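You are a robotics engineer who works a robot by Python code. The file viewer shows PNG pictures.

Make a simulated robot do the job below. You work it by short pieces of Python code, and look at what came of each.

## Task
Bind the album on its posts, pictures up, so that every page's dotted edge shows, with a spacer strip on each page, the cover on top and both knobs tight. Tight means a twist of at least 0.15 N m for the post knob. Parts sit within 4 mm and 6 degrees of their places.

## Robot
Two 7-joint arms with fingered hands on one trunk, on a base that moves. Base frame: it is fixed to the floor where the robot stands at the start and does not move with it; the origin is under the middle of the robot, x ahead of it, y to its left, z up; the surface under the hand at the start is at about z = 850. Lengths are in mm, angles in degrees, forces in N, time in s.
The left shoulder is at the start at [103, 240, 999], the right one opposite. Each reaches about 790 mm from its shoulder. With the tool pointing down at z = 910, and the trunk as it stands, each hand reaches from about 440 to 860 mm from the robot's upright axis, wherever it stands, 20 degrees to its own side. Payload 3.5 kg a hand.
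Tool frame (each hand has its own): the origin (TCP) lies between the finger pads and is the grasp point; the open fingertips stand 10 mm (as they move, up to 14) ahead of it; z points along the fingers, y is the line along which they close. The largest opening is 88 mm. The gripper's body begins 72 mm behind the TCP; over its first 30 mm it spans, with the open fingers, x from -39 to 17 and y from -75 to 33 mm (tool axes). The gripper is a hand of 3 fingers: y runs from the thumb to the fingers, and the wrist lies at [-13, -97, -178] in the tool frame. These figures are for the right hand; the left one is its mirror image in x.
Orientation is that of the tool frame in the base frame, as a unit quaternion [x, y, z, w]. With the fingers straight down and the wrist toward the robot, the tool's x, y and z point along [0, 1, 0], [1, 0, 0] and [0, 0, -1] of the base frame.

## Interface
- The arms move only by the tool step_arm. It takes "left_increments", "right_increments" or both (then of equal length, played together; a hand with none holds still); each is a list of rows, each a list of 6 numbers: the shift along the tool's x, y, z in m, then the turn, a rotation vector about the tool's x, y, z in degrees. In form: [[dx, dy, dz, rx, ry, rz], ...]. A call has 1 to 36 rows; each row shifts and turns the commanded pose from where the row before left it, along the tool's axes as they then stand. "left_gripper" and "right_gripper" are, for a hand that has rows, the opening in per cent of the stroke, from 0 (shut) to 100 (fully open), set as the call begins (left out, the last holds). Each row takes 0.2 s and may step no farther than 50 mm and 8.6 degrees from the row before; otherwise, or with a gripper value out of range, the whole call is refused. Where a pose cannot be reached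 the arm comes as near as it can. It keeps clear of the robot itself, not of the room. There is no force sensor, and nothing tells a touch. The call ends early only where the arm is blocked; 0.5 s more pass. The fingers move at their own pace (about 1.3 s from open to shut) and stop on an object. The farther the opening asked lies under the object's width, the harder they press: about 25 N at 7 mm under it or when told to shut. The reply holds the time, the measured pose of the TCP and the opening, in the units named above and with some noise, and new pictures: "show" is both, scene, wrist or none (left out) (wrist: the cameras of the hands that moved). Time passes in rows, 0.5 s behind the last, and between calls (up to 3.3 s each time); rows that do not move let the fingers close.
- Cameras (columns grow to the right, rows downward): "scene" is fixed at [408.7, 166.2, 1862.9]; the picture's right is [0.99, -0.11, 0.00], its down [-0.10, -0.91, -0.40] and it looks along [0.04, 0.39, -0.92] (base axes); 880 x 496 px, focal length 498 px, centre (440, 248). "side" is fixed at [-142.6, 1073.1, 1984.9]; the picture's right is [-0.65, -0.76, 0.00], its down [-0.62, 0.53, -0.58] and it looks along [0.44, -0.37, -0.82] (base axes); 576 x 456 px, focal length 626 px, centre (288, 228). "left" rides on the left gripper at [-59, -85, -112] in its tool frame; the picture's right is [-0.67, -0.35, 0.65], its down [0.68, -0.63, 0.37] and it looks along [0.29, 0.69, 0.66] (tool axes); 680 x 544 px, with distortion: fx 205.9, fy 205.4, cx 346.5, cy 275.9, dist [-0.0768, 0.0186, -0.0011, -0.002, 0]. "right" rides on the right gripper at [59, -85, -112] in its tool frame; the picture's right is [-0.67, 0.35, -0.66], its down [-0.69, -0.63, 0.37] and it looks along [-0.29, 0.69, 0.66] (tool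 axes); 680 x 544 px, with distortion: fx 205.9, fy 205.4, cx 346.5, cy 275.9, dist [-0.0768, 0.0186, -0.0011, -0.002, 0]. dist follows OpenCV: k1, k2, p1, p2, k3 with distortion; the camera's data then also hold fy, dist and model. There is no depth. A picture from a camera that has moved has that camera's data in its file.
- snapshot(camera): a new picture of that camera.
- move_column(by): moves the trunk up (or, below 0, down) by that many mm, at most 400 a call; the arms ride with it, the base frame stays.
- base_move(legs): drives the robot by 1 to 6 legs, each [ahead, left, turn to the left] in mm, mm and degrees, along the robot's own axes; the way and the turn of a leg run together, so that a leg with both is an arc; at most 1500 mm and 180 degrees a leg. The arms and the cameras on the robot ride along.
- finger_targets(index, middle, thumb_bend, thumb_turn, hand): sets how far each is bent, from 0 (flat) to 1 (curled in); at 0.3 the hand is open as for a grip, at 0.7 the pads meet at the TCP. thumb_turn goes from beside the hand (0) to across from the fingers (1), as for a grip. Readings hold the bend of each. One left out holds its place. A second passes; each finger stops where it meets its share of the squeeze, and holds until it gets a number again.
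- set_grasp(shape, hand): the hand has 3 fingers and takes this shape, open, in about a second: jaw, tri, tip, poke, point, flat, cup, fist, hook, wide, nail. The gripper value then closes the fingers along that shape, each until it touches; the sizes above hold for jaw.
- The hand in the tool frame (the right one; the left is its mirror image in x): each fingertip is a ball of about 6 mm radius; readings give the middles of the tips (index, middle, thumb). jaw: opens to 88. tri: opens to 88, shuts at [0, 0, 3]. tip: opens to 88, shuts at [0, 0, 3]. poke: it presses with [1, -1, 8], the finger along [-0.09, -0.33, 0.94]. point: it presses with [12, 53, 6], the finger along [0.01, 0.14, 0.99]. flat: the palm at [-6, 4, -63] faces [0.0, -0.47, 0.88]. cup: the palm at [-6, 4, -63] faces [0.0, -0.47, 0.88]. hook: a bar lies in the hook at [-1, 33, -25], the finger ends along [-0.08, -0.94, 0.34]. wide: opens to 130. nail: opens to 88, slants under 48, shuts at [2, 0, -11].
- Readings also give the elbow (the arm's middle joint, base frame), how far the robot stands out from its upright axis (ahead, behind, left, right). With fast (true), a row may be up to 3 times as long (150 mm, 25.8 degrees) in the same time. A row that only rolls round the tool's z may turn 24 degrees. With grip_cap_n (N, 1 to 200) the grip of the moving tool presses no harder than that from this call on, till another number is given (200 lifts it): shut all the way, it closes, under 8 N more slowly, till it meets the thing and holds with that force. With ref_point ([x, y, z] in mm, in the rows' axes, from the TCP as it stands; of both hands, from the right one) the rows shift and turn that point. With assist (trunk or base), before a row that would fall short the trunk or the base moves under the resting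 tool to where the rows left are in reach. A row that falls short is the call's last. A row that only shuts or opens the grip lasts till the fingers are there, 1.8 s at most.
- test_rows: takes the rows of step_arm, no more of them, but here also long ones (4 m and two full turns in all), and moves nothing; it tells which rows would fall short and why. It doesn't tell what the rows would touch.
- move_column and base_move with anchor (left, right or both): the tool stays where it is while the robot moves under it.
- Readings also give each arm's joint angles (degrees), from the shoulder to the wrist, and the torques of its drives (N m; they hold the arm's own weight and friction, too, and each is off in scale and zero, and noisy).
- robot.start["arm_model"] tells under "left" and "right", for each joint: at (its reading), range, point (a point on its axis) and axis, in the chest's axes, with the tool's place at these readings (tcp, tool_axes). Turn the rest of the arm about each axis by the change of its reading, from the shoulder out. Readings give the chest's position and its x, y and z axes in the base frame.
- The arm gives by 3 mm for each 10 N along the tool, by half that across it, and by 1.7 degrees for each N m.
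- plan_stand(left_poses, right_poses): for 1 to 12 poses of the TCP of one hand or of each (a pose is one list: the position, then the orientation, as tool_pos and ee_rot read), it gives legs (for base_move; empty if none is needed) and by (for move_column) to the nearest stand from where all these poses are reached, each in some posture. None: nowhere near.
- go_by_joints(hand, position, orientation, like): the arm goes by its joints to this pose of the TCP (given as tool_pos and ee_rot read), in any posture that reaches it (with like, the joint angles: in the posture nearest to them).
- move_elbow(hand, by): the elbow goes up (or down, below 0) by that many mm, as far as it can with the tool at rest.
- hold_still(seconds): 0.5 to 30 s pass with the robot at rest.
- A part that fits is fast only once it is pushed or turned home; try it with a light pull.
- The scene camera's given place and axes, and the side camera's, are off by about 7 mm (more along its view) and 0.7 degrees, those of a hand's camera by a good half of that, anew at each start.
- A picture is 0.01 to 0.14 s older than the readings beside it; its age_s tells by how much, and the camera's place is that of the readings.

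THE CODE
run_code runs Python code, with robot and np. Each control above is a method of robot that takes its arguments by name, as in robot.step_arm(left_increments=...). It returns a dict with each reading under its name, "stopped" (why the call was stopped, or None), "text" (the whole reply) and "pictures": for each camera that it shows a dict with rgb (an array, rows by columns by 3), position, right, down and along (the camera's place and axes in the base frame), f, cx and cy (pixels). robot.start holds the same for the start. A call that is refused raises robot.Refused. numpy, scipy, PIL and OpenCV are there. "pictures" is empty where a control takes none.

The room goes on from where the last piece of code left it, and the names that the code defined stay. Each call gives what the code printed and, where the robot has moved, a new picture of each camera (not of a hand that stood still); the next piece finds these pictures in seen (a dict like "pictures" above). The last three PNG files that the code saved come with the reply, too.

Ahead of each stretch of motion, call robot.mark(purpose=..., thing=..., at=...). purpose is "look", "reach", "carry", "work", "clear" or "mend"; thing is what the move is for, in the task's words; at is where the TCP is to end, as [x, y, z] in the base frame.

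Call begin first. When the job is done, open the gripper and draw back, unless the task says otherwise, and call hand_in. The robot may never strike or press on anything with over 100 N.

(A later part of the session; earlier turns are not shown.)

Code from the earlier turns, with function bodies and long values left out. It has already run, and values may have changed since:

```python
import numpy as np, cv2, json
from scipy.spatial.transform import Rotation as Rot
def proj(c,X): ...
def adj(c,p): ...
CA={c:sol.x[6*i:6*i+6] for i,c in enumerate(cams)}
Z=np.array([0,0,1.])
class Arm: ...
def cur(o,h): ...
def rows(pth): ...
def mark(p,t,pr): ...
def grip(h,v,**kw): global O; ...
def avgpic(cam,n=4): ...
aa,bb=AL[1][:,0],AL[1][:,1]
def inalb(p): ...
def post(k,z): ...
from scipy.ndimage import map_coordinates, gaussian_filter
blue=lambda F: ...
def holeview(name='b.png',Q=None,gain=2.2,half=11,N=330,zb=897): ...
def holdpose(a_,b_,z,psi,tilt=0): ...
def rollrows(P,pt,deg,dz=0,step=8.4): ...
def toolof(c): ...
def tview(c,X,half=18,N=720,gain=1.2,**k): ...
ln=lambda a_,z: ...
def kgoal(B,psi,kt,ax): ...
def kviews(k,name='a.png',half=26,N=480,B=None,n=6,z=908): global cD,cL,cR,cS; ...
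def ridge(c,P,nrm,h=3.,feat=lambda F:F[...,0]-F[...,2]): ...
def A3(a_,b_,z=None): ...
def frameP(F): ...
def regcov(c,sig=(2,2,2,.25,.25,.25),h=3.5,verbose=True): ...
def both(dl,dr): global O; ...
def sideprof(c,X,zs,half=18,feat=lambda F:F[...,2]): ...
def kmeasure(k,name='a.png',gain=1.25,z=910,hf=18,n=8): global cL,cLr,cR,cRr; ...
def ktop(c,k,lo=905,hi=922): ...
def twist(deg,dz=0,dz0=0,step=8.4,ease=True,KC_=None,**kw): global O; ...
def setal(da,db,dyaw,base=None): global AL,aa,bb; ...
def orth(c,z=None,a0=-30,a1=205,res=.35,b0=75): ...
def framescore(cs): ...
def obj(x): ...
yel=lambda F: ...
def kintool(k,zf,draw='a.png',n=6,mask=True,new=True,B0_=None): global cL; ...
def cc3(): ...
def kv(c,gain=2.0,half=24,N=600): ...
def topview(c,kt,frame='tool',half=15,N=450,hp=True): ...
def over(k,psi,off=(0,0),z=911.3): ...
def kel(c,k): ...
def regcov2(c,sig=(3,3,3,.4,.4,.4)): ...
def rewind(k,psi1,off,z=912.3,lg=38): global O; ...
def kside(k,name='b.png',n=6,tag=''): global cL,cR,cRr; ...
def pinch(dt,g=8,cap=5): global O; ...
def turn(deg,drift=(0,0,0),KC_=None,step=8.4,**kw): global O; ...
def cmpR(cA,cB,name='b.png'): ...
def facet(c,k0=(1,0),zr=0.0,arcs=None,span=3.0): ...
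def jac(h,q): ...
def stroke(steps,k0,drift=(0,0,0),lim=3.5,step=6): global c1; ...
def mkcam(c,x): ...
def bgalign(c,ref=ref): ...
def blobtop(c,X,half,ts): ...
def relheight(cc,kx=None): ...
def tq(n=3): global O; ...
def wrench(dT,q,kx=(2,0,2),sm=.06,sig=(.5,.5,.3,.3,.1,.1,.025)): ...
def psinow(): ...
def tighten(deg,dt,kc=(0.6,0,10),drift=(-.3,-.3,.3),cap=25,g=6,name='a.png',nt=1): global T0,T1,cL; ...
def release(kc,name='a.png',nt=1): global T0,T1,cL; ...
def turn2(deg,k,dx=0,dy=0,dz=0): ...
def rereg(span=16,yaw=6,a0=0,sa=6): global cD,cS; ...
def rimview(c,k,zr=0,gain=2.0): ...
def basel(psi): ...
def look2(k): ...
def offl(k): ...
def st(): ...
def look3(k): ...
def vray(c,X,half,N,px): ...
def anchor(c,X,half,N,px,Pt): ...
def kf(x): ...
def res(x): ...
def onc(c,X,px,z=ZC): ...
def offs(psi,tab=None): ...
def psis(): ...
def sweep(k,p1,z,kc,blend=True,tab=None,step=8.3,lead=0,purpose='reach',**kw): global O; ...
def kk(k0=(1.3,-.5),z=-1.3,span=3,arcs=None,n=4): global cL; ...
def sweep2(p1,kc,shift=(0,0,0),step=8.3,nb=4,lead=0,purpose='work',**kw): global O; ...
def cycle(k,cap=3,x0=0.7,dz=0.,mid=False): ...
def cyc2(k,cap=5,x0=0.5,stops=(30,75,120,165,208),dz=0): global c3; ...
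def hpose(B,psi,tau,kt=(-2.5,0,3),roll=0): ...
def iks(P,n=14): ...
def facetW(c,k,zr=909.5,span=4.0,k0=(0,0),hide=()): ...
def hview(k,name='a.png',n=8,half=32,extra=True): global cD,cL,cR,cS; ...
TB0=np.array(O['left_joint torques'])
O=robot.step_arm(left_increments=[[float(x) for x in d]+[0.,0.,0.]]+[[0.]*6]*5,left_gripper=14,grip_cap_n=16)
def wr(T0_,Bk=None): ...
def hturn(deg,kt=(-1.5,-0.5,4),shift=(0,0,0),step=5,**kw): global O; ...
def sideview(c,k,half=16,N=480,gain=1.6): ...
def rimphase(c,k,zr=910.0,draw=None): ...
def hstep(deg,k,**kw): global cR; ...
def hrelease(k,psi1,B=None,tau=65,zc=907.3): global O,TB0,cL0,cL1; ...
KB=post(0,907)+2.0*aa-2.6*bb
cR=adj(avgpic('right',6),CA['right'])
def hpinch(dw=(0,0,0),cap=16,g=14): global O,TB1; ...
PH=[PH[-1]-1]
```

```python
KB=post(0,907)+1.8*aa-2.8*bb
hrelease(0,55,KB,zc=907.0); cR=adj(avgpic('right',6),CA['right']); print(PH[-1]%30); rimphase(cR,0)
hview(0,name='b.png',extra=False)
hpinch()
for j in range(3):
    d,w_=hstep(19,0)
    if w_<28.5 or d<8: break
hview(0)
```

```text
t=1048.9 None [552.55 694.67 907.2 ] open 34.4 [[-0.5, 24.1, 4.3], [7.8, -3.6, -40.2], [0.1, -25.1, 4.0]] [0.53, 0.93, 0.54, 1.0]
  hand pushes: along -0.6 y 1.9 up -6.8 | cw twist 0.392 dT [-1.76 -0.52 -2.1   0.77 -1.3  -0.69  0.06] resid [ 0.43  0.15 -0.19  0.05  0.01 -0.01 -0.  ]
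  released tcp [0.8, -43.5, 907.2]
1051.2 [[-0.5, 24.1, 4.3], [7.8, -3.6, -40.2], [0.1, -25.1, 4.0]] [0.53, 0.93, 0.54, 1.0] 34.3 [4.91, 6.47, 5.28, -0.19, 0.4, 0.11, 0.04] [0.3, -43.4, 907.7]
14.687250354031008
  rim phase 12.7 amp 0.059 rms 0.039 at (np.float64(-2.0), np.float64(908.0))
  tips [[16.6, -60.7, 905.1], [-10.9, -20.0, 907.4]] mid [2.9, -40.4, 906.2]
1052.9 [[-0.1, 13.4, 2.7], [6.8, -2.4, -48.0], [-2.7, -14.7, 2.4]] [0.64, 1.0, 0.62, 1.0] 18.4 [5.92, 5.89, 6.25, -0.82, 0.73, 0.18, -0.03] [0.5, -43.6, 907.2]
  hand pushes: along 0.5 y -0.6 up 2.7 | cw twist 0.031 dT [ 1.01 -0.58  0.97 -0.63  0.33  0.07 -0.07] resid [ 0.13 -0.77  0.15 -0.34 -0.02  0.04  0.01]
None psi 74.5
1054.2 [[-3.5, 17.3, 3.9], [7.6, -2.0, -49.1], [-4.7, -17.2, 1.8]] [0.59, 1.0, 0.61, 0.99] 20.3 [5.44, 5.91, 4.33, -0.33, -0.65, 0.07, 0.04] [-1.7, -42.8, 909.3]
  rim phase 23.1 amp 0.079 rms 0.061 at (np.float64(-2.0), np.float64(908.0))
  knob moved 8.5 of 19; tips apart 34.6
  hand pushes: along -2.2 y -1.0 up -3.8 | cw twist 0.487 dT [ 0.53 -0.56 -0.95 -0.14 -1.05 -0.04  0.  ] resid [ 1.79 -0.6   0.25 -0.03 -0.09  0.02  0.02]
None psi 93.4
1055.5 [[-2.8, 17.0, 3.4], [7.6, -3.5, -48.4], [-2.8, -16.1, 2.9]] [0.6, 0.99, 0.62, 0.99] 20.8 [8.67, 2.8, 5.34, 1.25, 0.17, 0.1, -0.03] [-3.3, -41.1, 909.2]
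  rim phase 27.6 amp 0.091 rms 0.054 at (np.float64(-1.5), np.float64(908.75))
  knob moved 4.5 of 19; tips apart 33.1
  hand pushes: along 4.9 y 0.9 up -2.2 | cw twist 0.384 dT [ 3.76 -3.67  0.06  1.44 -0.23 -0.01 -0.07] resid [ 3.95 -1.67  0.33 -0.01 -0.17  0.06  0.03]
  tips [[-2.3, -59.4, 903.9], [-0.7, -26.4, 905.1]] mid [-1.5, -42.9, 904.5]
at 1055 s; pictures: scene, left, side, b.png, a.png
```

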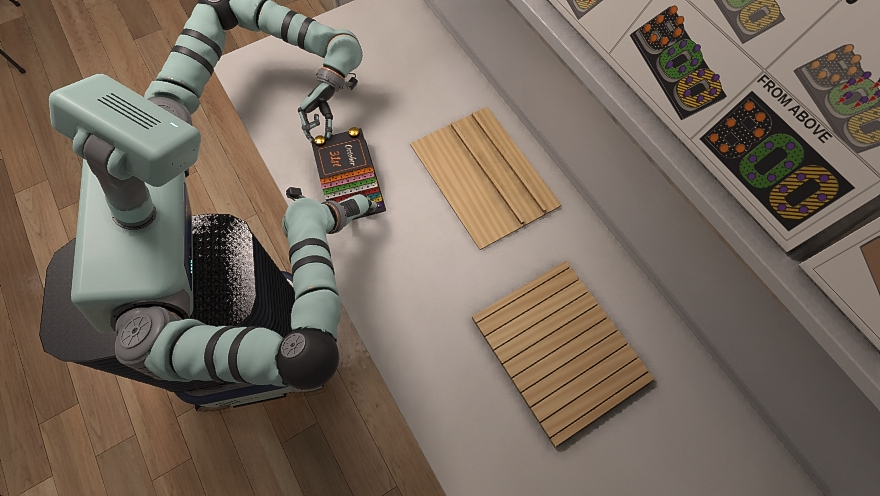

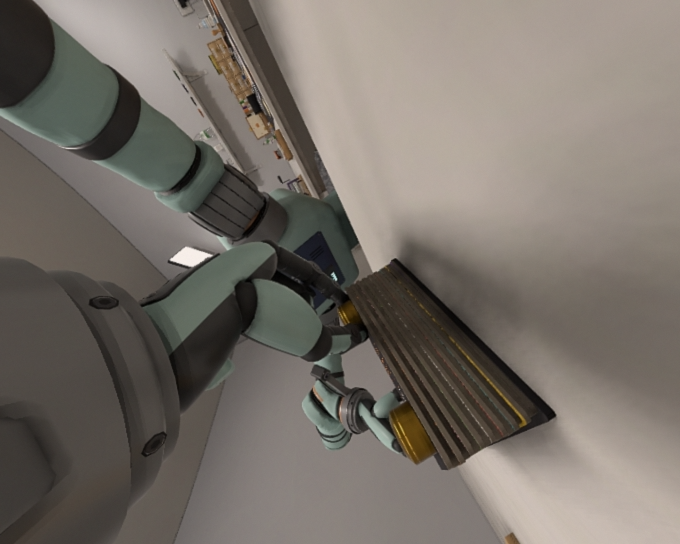

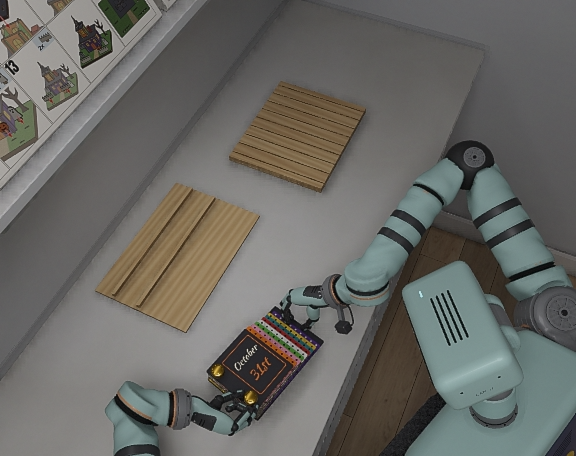

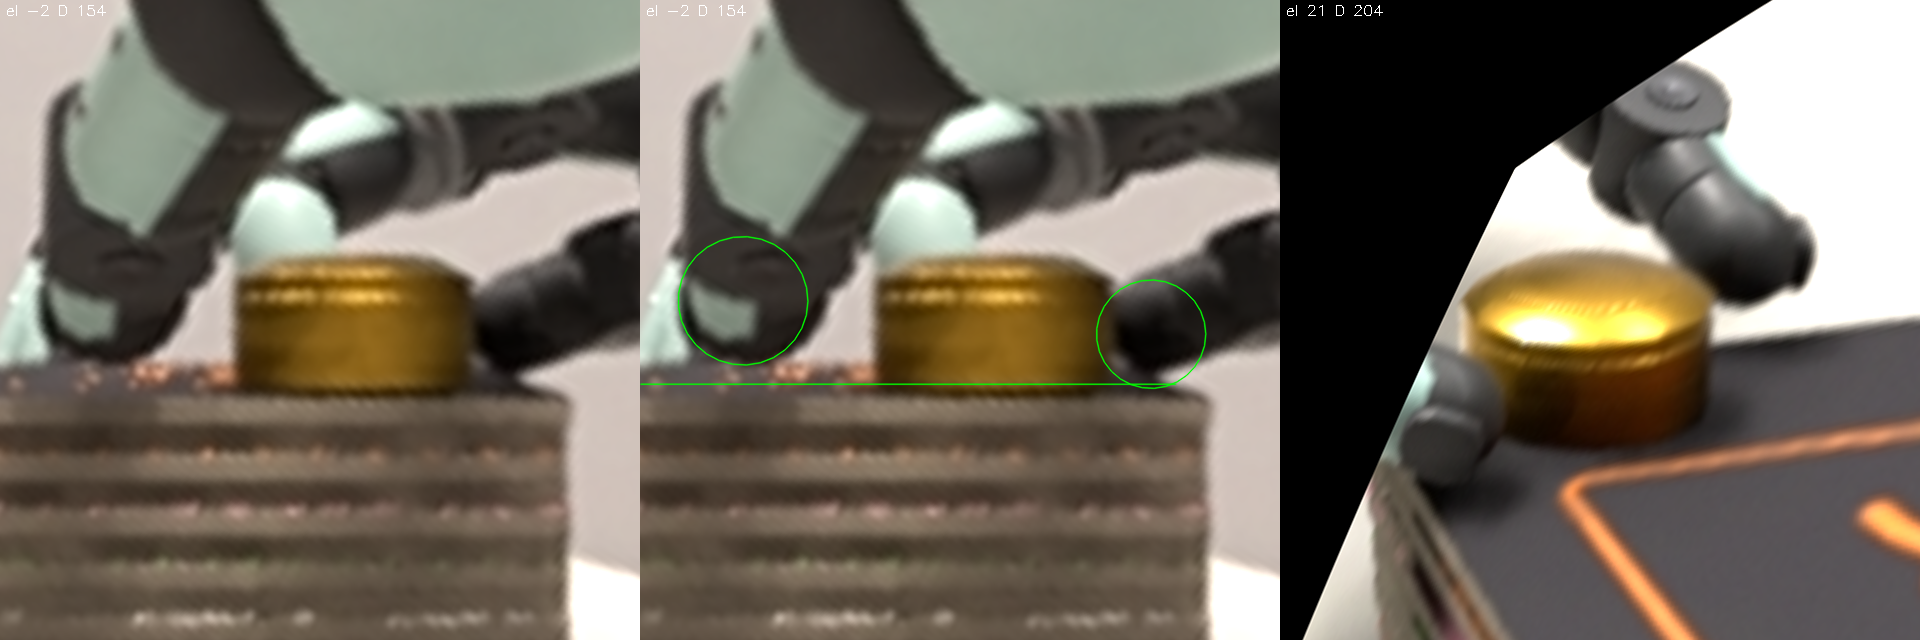

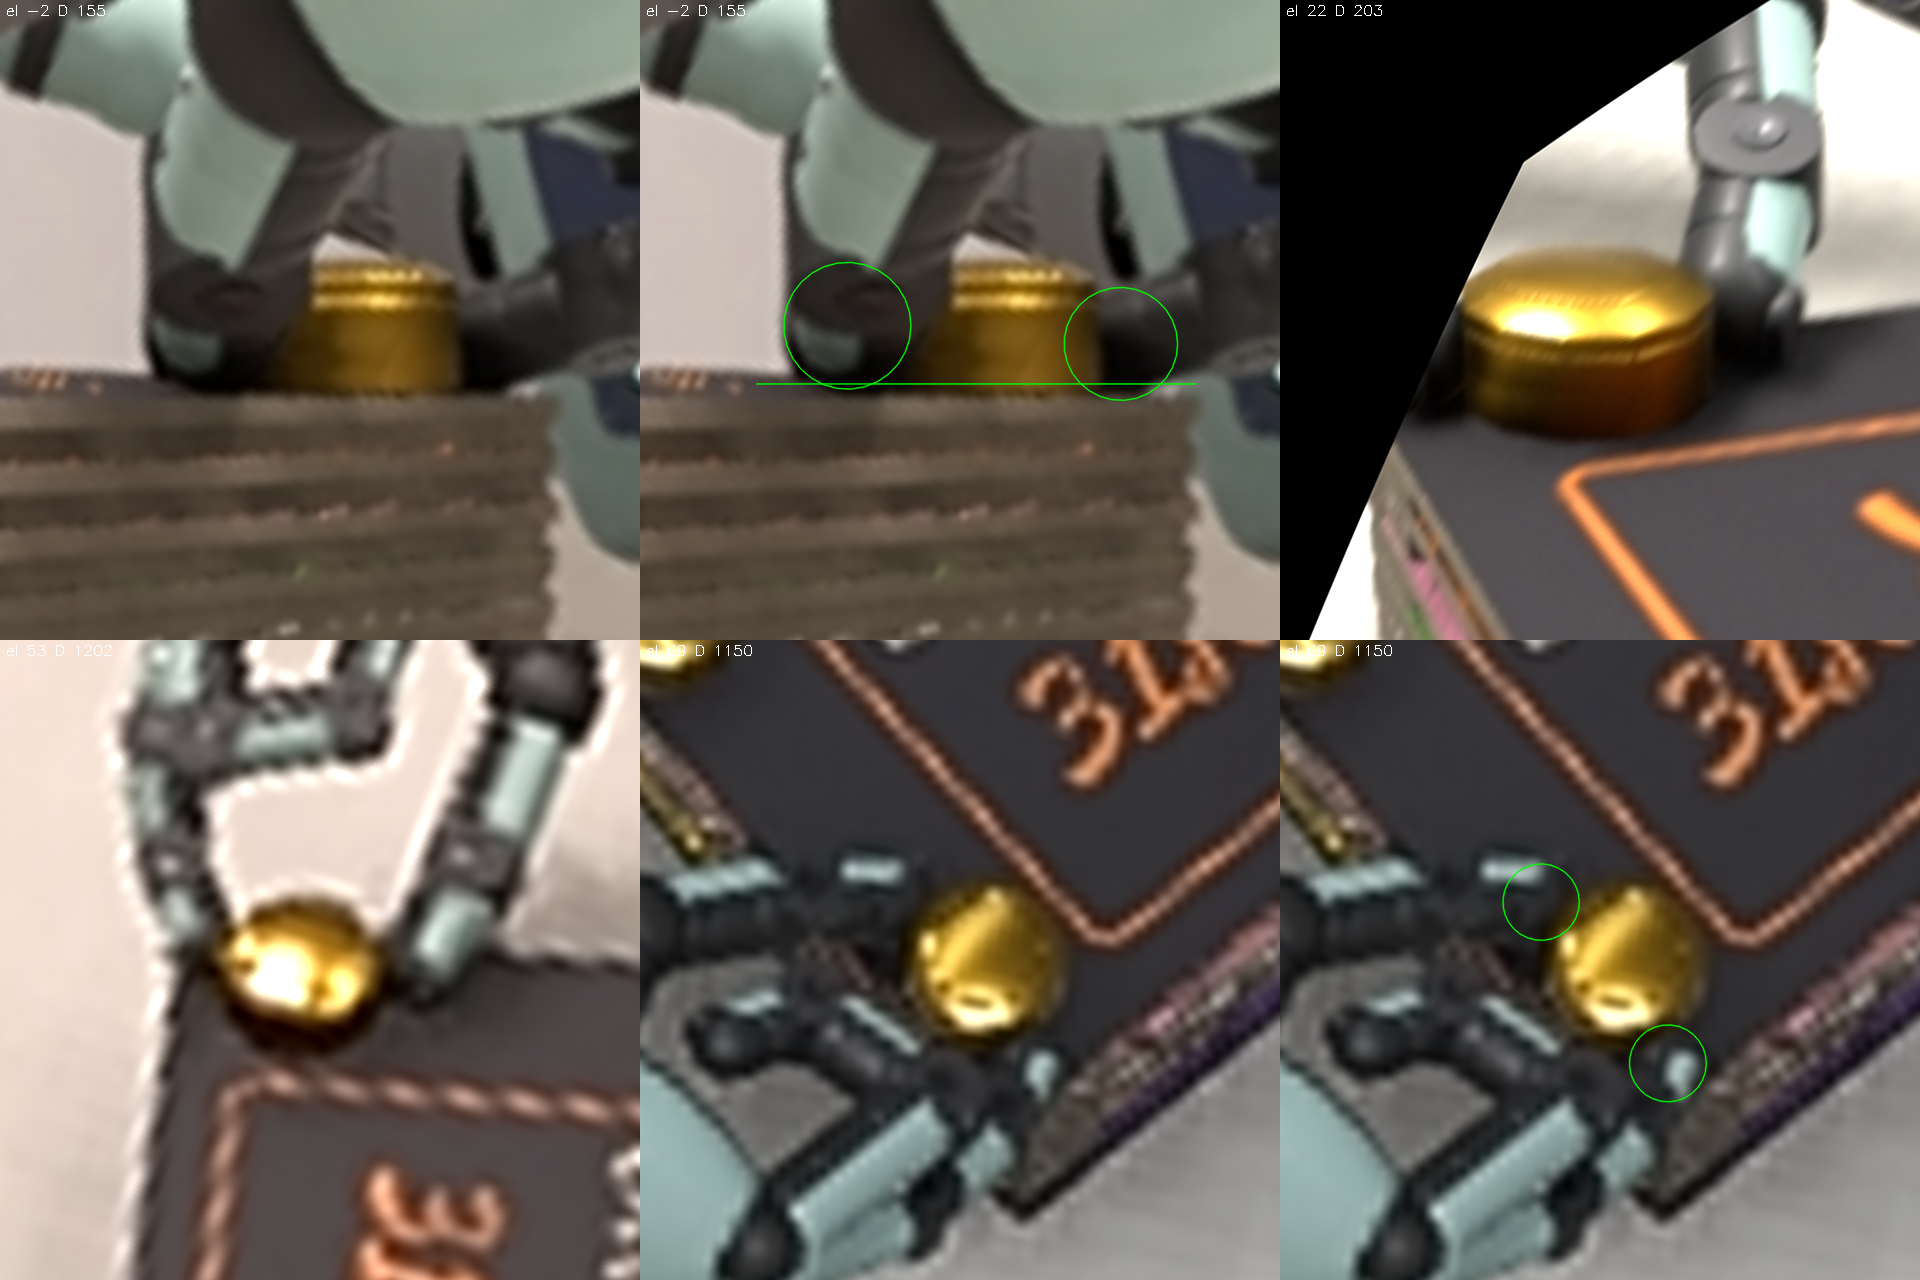

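```python
KB=post(0,907)+2.8*aa-3.2*bb
hrelease(0,55,KB+2.0*np.array([np.sin(np.radians(70))*aa+np.cos(np.radians(70))*bb])[0],zc=907.3); cR=adj(avgpic('right',6),CA['right']); print(PH[-1]%30); rimphase(cR,0)
hview(0)
```

```text
t=1056.6 None [554.46 696.87 907.6 ] open 36.1 [[-0.4, 23.7, 2.8], [7.6, -3.1, -39.8], [0.3, -24.6, 2.4]] [0.53, 0.93, 0.52, 1.0]
  hand pushes: along 6.0 y 1.7 up -4.4 | cw twist 0.428 dT [-0.14 -3.61 -0.96  1.57 -0.31 -0.16 -0.12] resid [ 0.65 -0.99 -0.15 -0.35 -0.02  0.05  0.01]
  released tcp [-1.8, -42.2, 907.6]
1058.4 [[-0.4, 23.7, 2.8], [7.6, -3.1, -39.8], [0.3, -24.6, 2.4]] [0.53, 0.93, 0.52, 1.0] 36.3 [5.41, 5.44, 5.59, -0.06, 0.32, 0.14, 0.12] [2.1, -44.3, 909.0]
27.625680198437124
  rim phase 23.9 amp 0.084 rms 0.055 at (np.float64(-4.0), np.float64(908.25))
  tips [[18.0, -60.3, 906.2], [-9.1, -20.3, 908.6]] mid [4.5, -40.3, 907.4]
at 1058 s; pictures: scene, left, side, a.png
```

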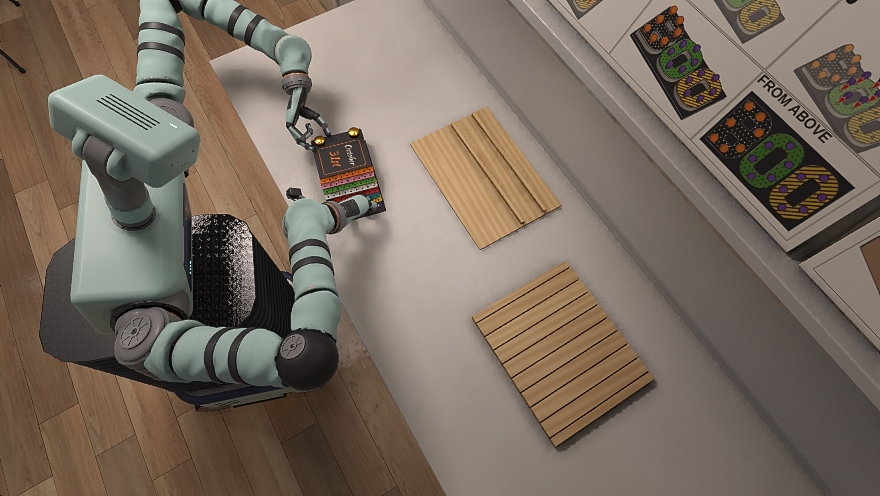

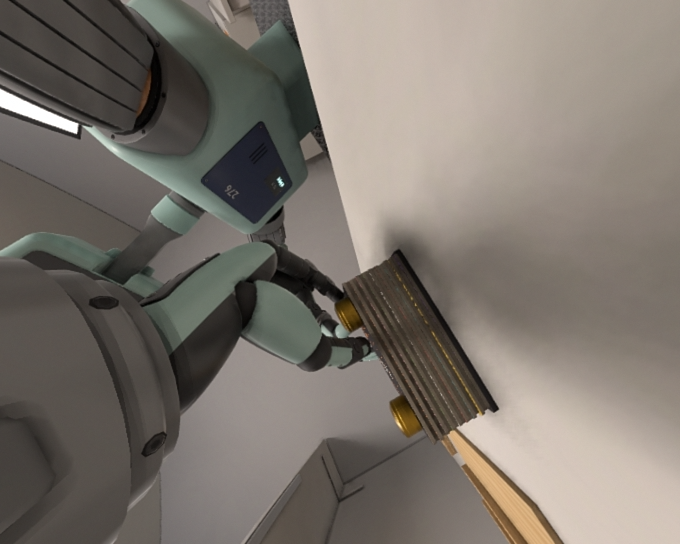

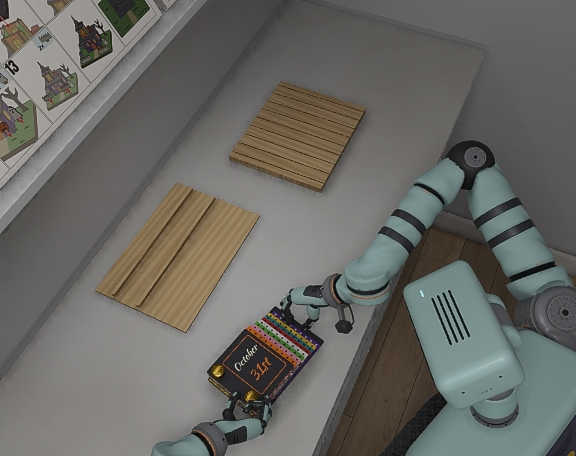

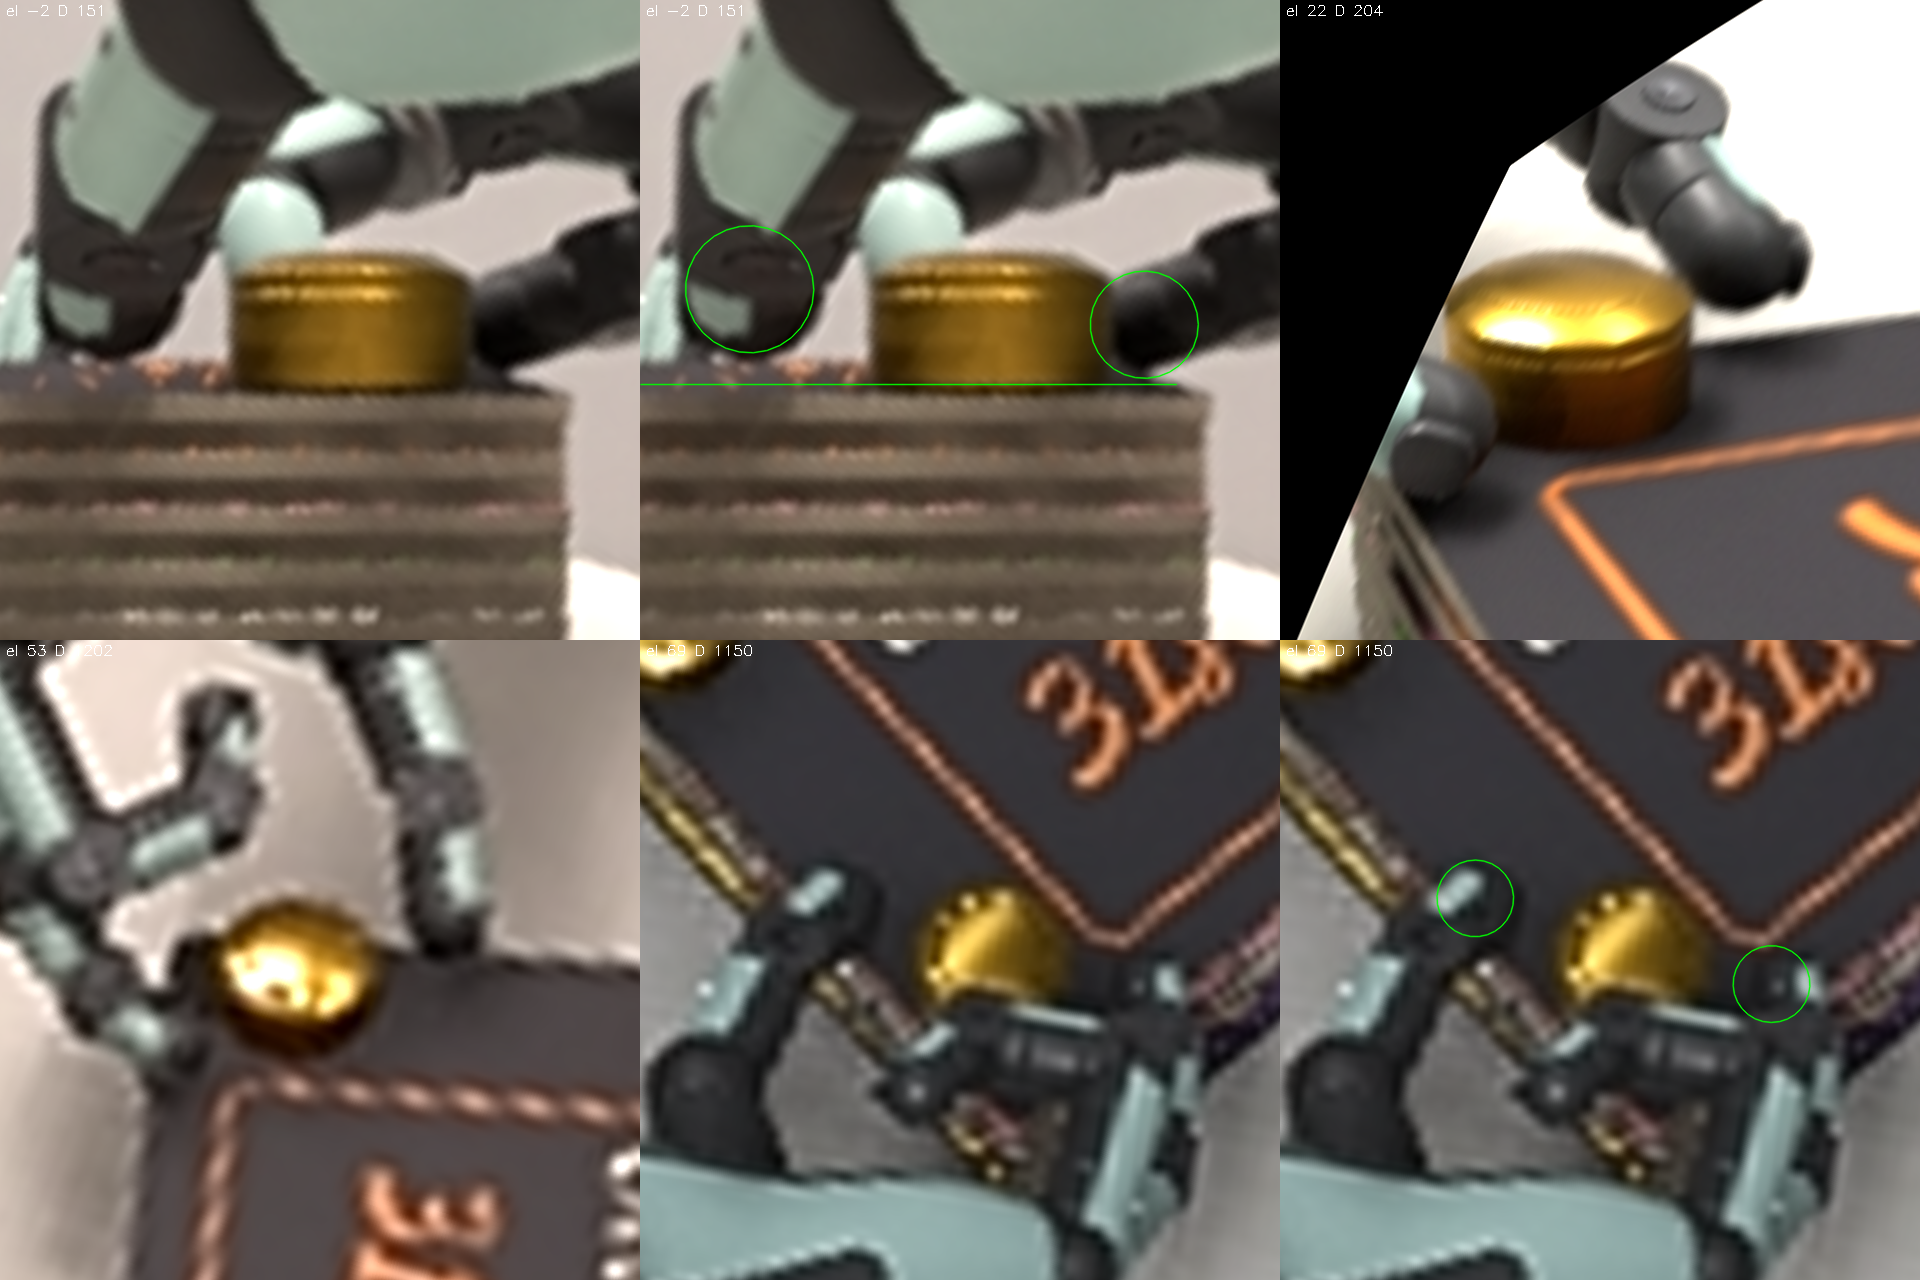

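```python
def rimphase2(k,n=8):
    global cR
    cR=adj(avgpic('right',n),CA['right']); c=regcov2q(cR); F=c['rgb'].astype(np.float32); Lm=np.log(F[...,0]+F[...,1]+8)
    w=c['position']-post(k,909); th0=np.degrees(np.arctan2(-w@bb,w@aa)); th=np.radians(th0+np.arange(-58,32.1,1.0)); c0=KOFF[k]
    def trace(z0):
        dz=np.arange(-1.6,1.61,.02); P=post(k,z0)+c0[0]*aa+c0[1]*bb+12.1*(np.cos(th)[:,None]*aa-np.sin(th)[:,None]*bb); px=proj(c,(P[:,None]+dz[None,:,None]*Z).reshape(-1,3))
        v=map_coordinates(Lm,[px[:,1],px[:,0]],order=3).reshape(len(th),-1); g=gaussian_filter(np.gradient(v,axis=1),(1.5,5)); return dz[g.argmax(1)],g
    z0=max((trace(z)[1][:,80].mean(),z) for z in np.arange(907,913,.25))[1]; y,g=trace(z0)
    A=np.c_[np.ones_like(th),np.cos(th),np.sin(th),np.cos(2*th),np.sin(2*th),np.cos(12*th),np.sin(12*th)]; x=np.linalg.lstsq(A,y,rcond=None)[0]; ph=(np.degrees(np.arctan2(-x[6],-x[5]))/12)%30
    print(f'  rim phase {ph:.1f} amp {np.hypot(x[5],x[6]):.3f} rms {np.std(y-A@x):.3f} z {z0}'); return ph
import io,contextlib
def regcov2q(c):
    with contextlib.redirect_stdout(io.StringIO()): return regcov2(c)
KOFF={0:(1.7,0.9),1:(1.7,0.9)}
rereg(span=6,yaw=3,sa=4)
def hstep(deg,k,**kw):
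    tp=np.array(O['left_fingertips']); hturn(deg,kt=(tp[0]+tp[2])/2,**kw); ph=rimphase2(k); d=(ph-PH[-1]+7)%30-7; PH.append(PH[-1]+d); tp=np.array(O['left_fingertips'])
    print(f'  knob moved {d:.1f} of {deg}; tips apart {np.linalg.norm(tp[0]-tp[2]):.1f}'); wr(TB0); return d,np.linalg.norm(tp[0]-tp[2])
PH=[rimphase2(0)]; rimphase2(0)
a=cur(O,'left'); hd=a[1][:,2]*[1,1,0]; hd/=np.linalg.norm(hd)
hpinch(-2.0*hd+1.0*a[1][:,1]-0.5*Z,cap=30,g=10); rimphase2(0)
d,w_=hstep(15,0); hview(0)
```

```text
album moved [ 0.33 -4.64  1.23] score 1875 posts mid [590.1 684.9   0. ] from start 24.5 yaw 4.2
  rim phase 29.0 amp 0.103 rms 0.043 z 910.5
  rim phase 28.9 amp 0.104 rms 0.042 z 910.5
1060.1 [[-5.0, 9.7, 3.1], [7.9, -2.7, -47.0], [-4.2, -21.5, 4.7]] [0.67, 0.99, 0.6, 0.98] 13.2 [4.33, 5.66, 4.62, -1.47, -0.1, -0.56, -0.02] [1.7, -42.6, 909.6]
  hand pushes: along 1.7 y -3.9 up -2.9 | cw twist 0.354 dT [-1.08  0.22 -0.97 -1.41 -0.42 -0.7  -0.14] resid [-0.55  0.17 -0.47 -0.01  0.08  0.   -0.01]
  rim phase 26.6 amp 0.095 rms 0.041 z 910.5
None psi 71.6
1061.2 [[-2.3, 14.9, 5.3], [7.2, -1.8, -44.8], [-3.4, -17.8, 3.9]] [0.6, 0.97, 0.63, 0.99] 12.9 [6.47, 4.59, 5.82, 1.18, 0.64, 0.65, -0.01] [-0.8, -41.3, 908.2]
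  rim phase 25.7 amp 0.099 rms 0.049 z 910.25
  knob moved -3.3 of 15; tips apart 32.7
  hand pushes: along 1.3 y 2.3 up 1.3 | cw twist 0.252 dT [ 1.06 -0.85  0.23  1.24  0.32  0.51 -0.13] resid [ 0.52 -0.02 -0.28 -0.03  0.01  0.   -0.  ]
  tips [[7.7, -53.8, 904.7], [-4.2, -23.3, 905.3]] mid [1.7, -38.5, 905.0]
at 1061 s; pictures: scene, left, side, a.png
```

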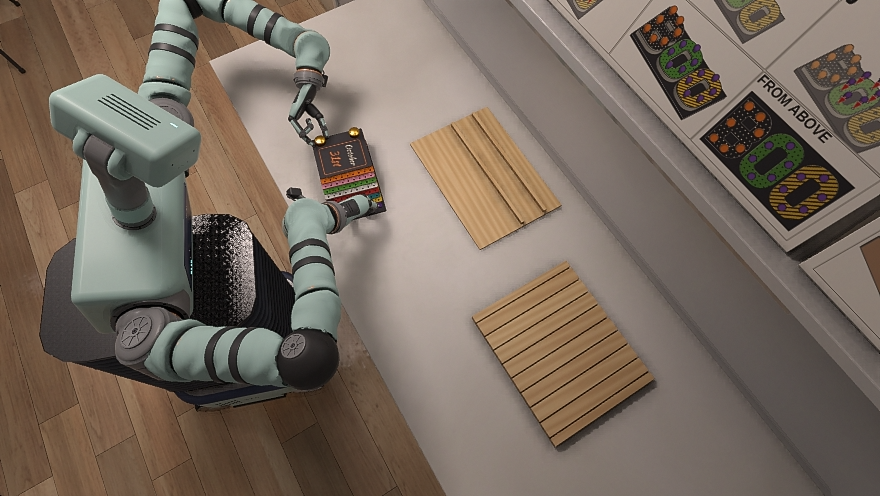

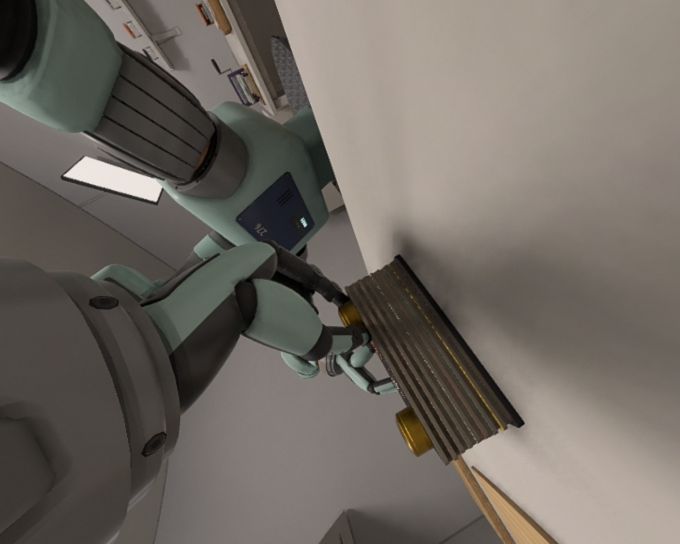

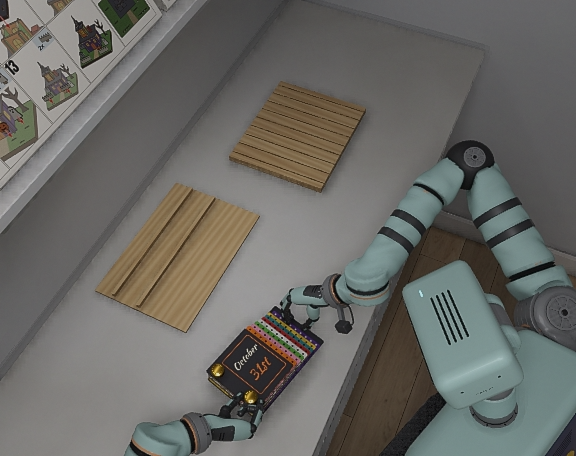

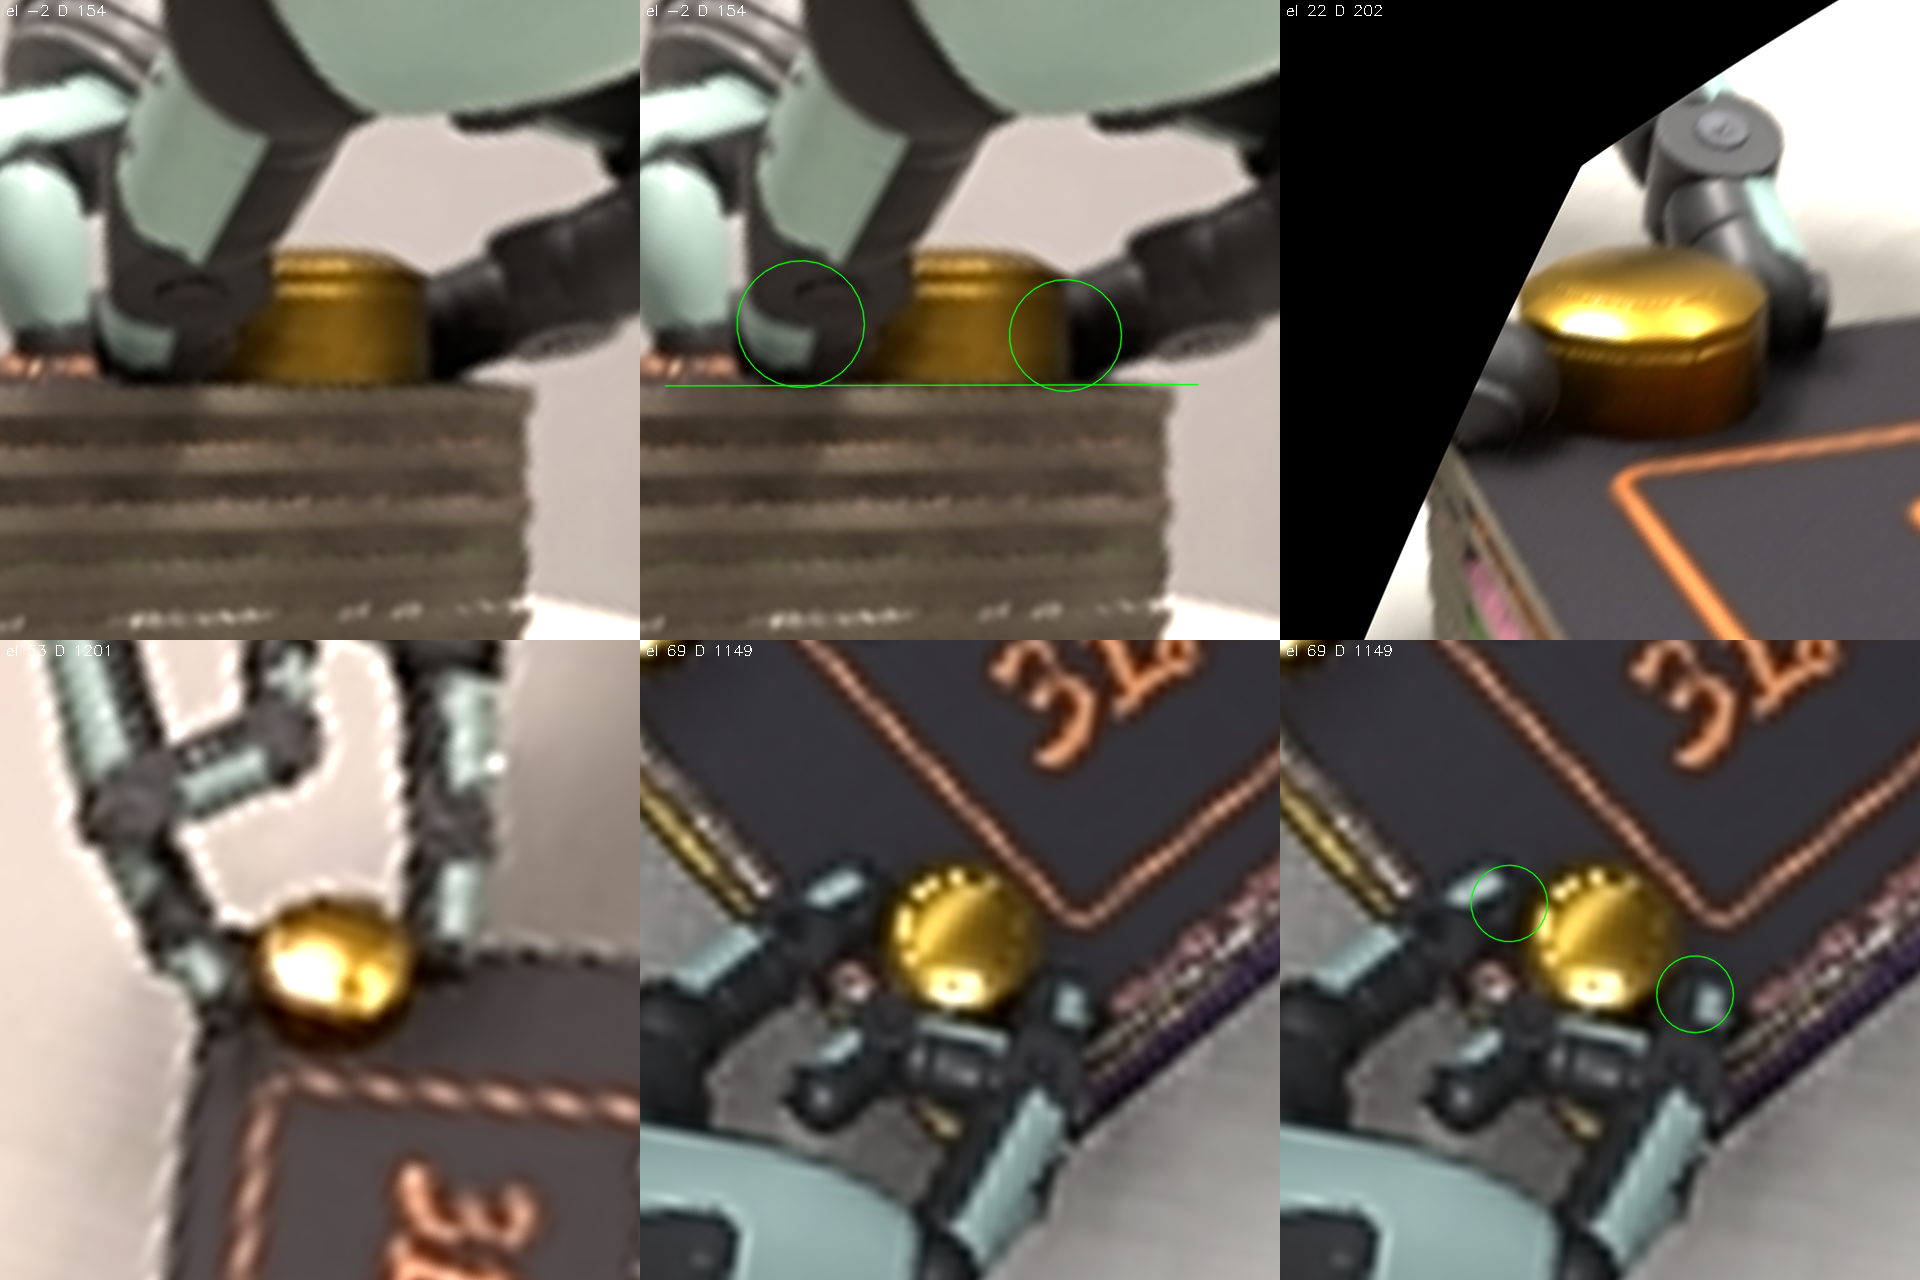

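```python
for j in range(2):
    a=cur(O,'left'); hd=a[1][:,2]*[1,1,0]; hd/=np.linalg.norm(hd)
    d,w_=hstep(14,0,shift=0.7*hd)
    if w_<28.5: break
hview(0)
```

```text
None psi 85.3
1062.3 [[-2.8, 16.2, 4.9], [7.1, -2.5, -48.8], [-3.4, -17.8, 3.9]] [0.59, 1.0, 0.62, 0.99] 12.9 [7.37, 2.85, 5.55, 1.2, 0.4, 0.3, -0.04] [-3.1, -40.5, 909.1]
  rim phase 0.7 amp 0.105 rms 0.036 z 910.25
  knob moved 5.0 of 14; tips apart 34.0
  hand pushes: along 4.3 y 1.3 up -1.0 | cw twist 0.409 dT [ 1.96 -2.59 -0.04  1.26  0.08  0.16 -0.16] resid [ 1.78 -0.81 -0.17 -0.18 -0.05  0.03  0.01]
None psi 99.7
1063.4 [[-3.7, 16.5, 5.4], [7.1, -2.5, -48.8], [-5.6, -16.7, 3.2]] [0.59, 1.0, 0.63, 0.98] 13.2 [8.51, 1.29, 4.71, 1.9, -0.06, -0.54, -0.13] [-4.4, -39.8, 910.9]
  rim phase 1.8 amp 0.097 rms 0.050 z 910.25
  knob moved 1.0 of 14; tips apart 33.3
  hand pushes: along 8.7 y -1.3 up -5.1 | cw twist 0.688 dT [ 3.1  -4.15 -0.88  1.96 -0.38 -0.68 -0.25] resid [ 3.56 -0.56 -0.37  0.16 -0.09  0.02  0.02]
  tips [[-3.2, -55.3, 905.2], [-0.4, -22.1, 905.5]] mid [-1.8, -38.7, 905.4]
at 1063 s; pictures: scene, left, side, a.png
```

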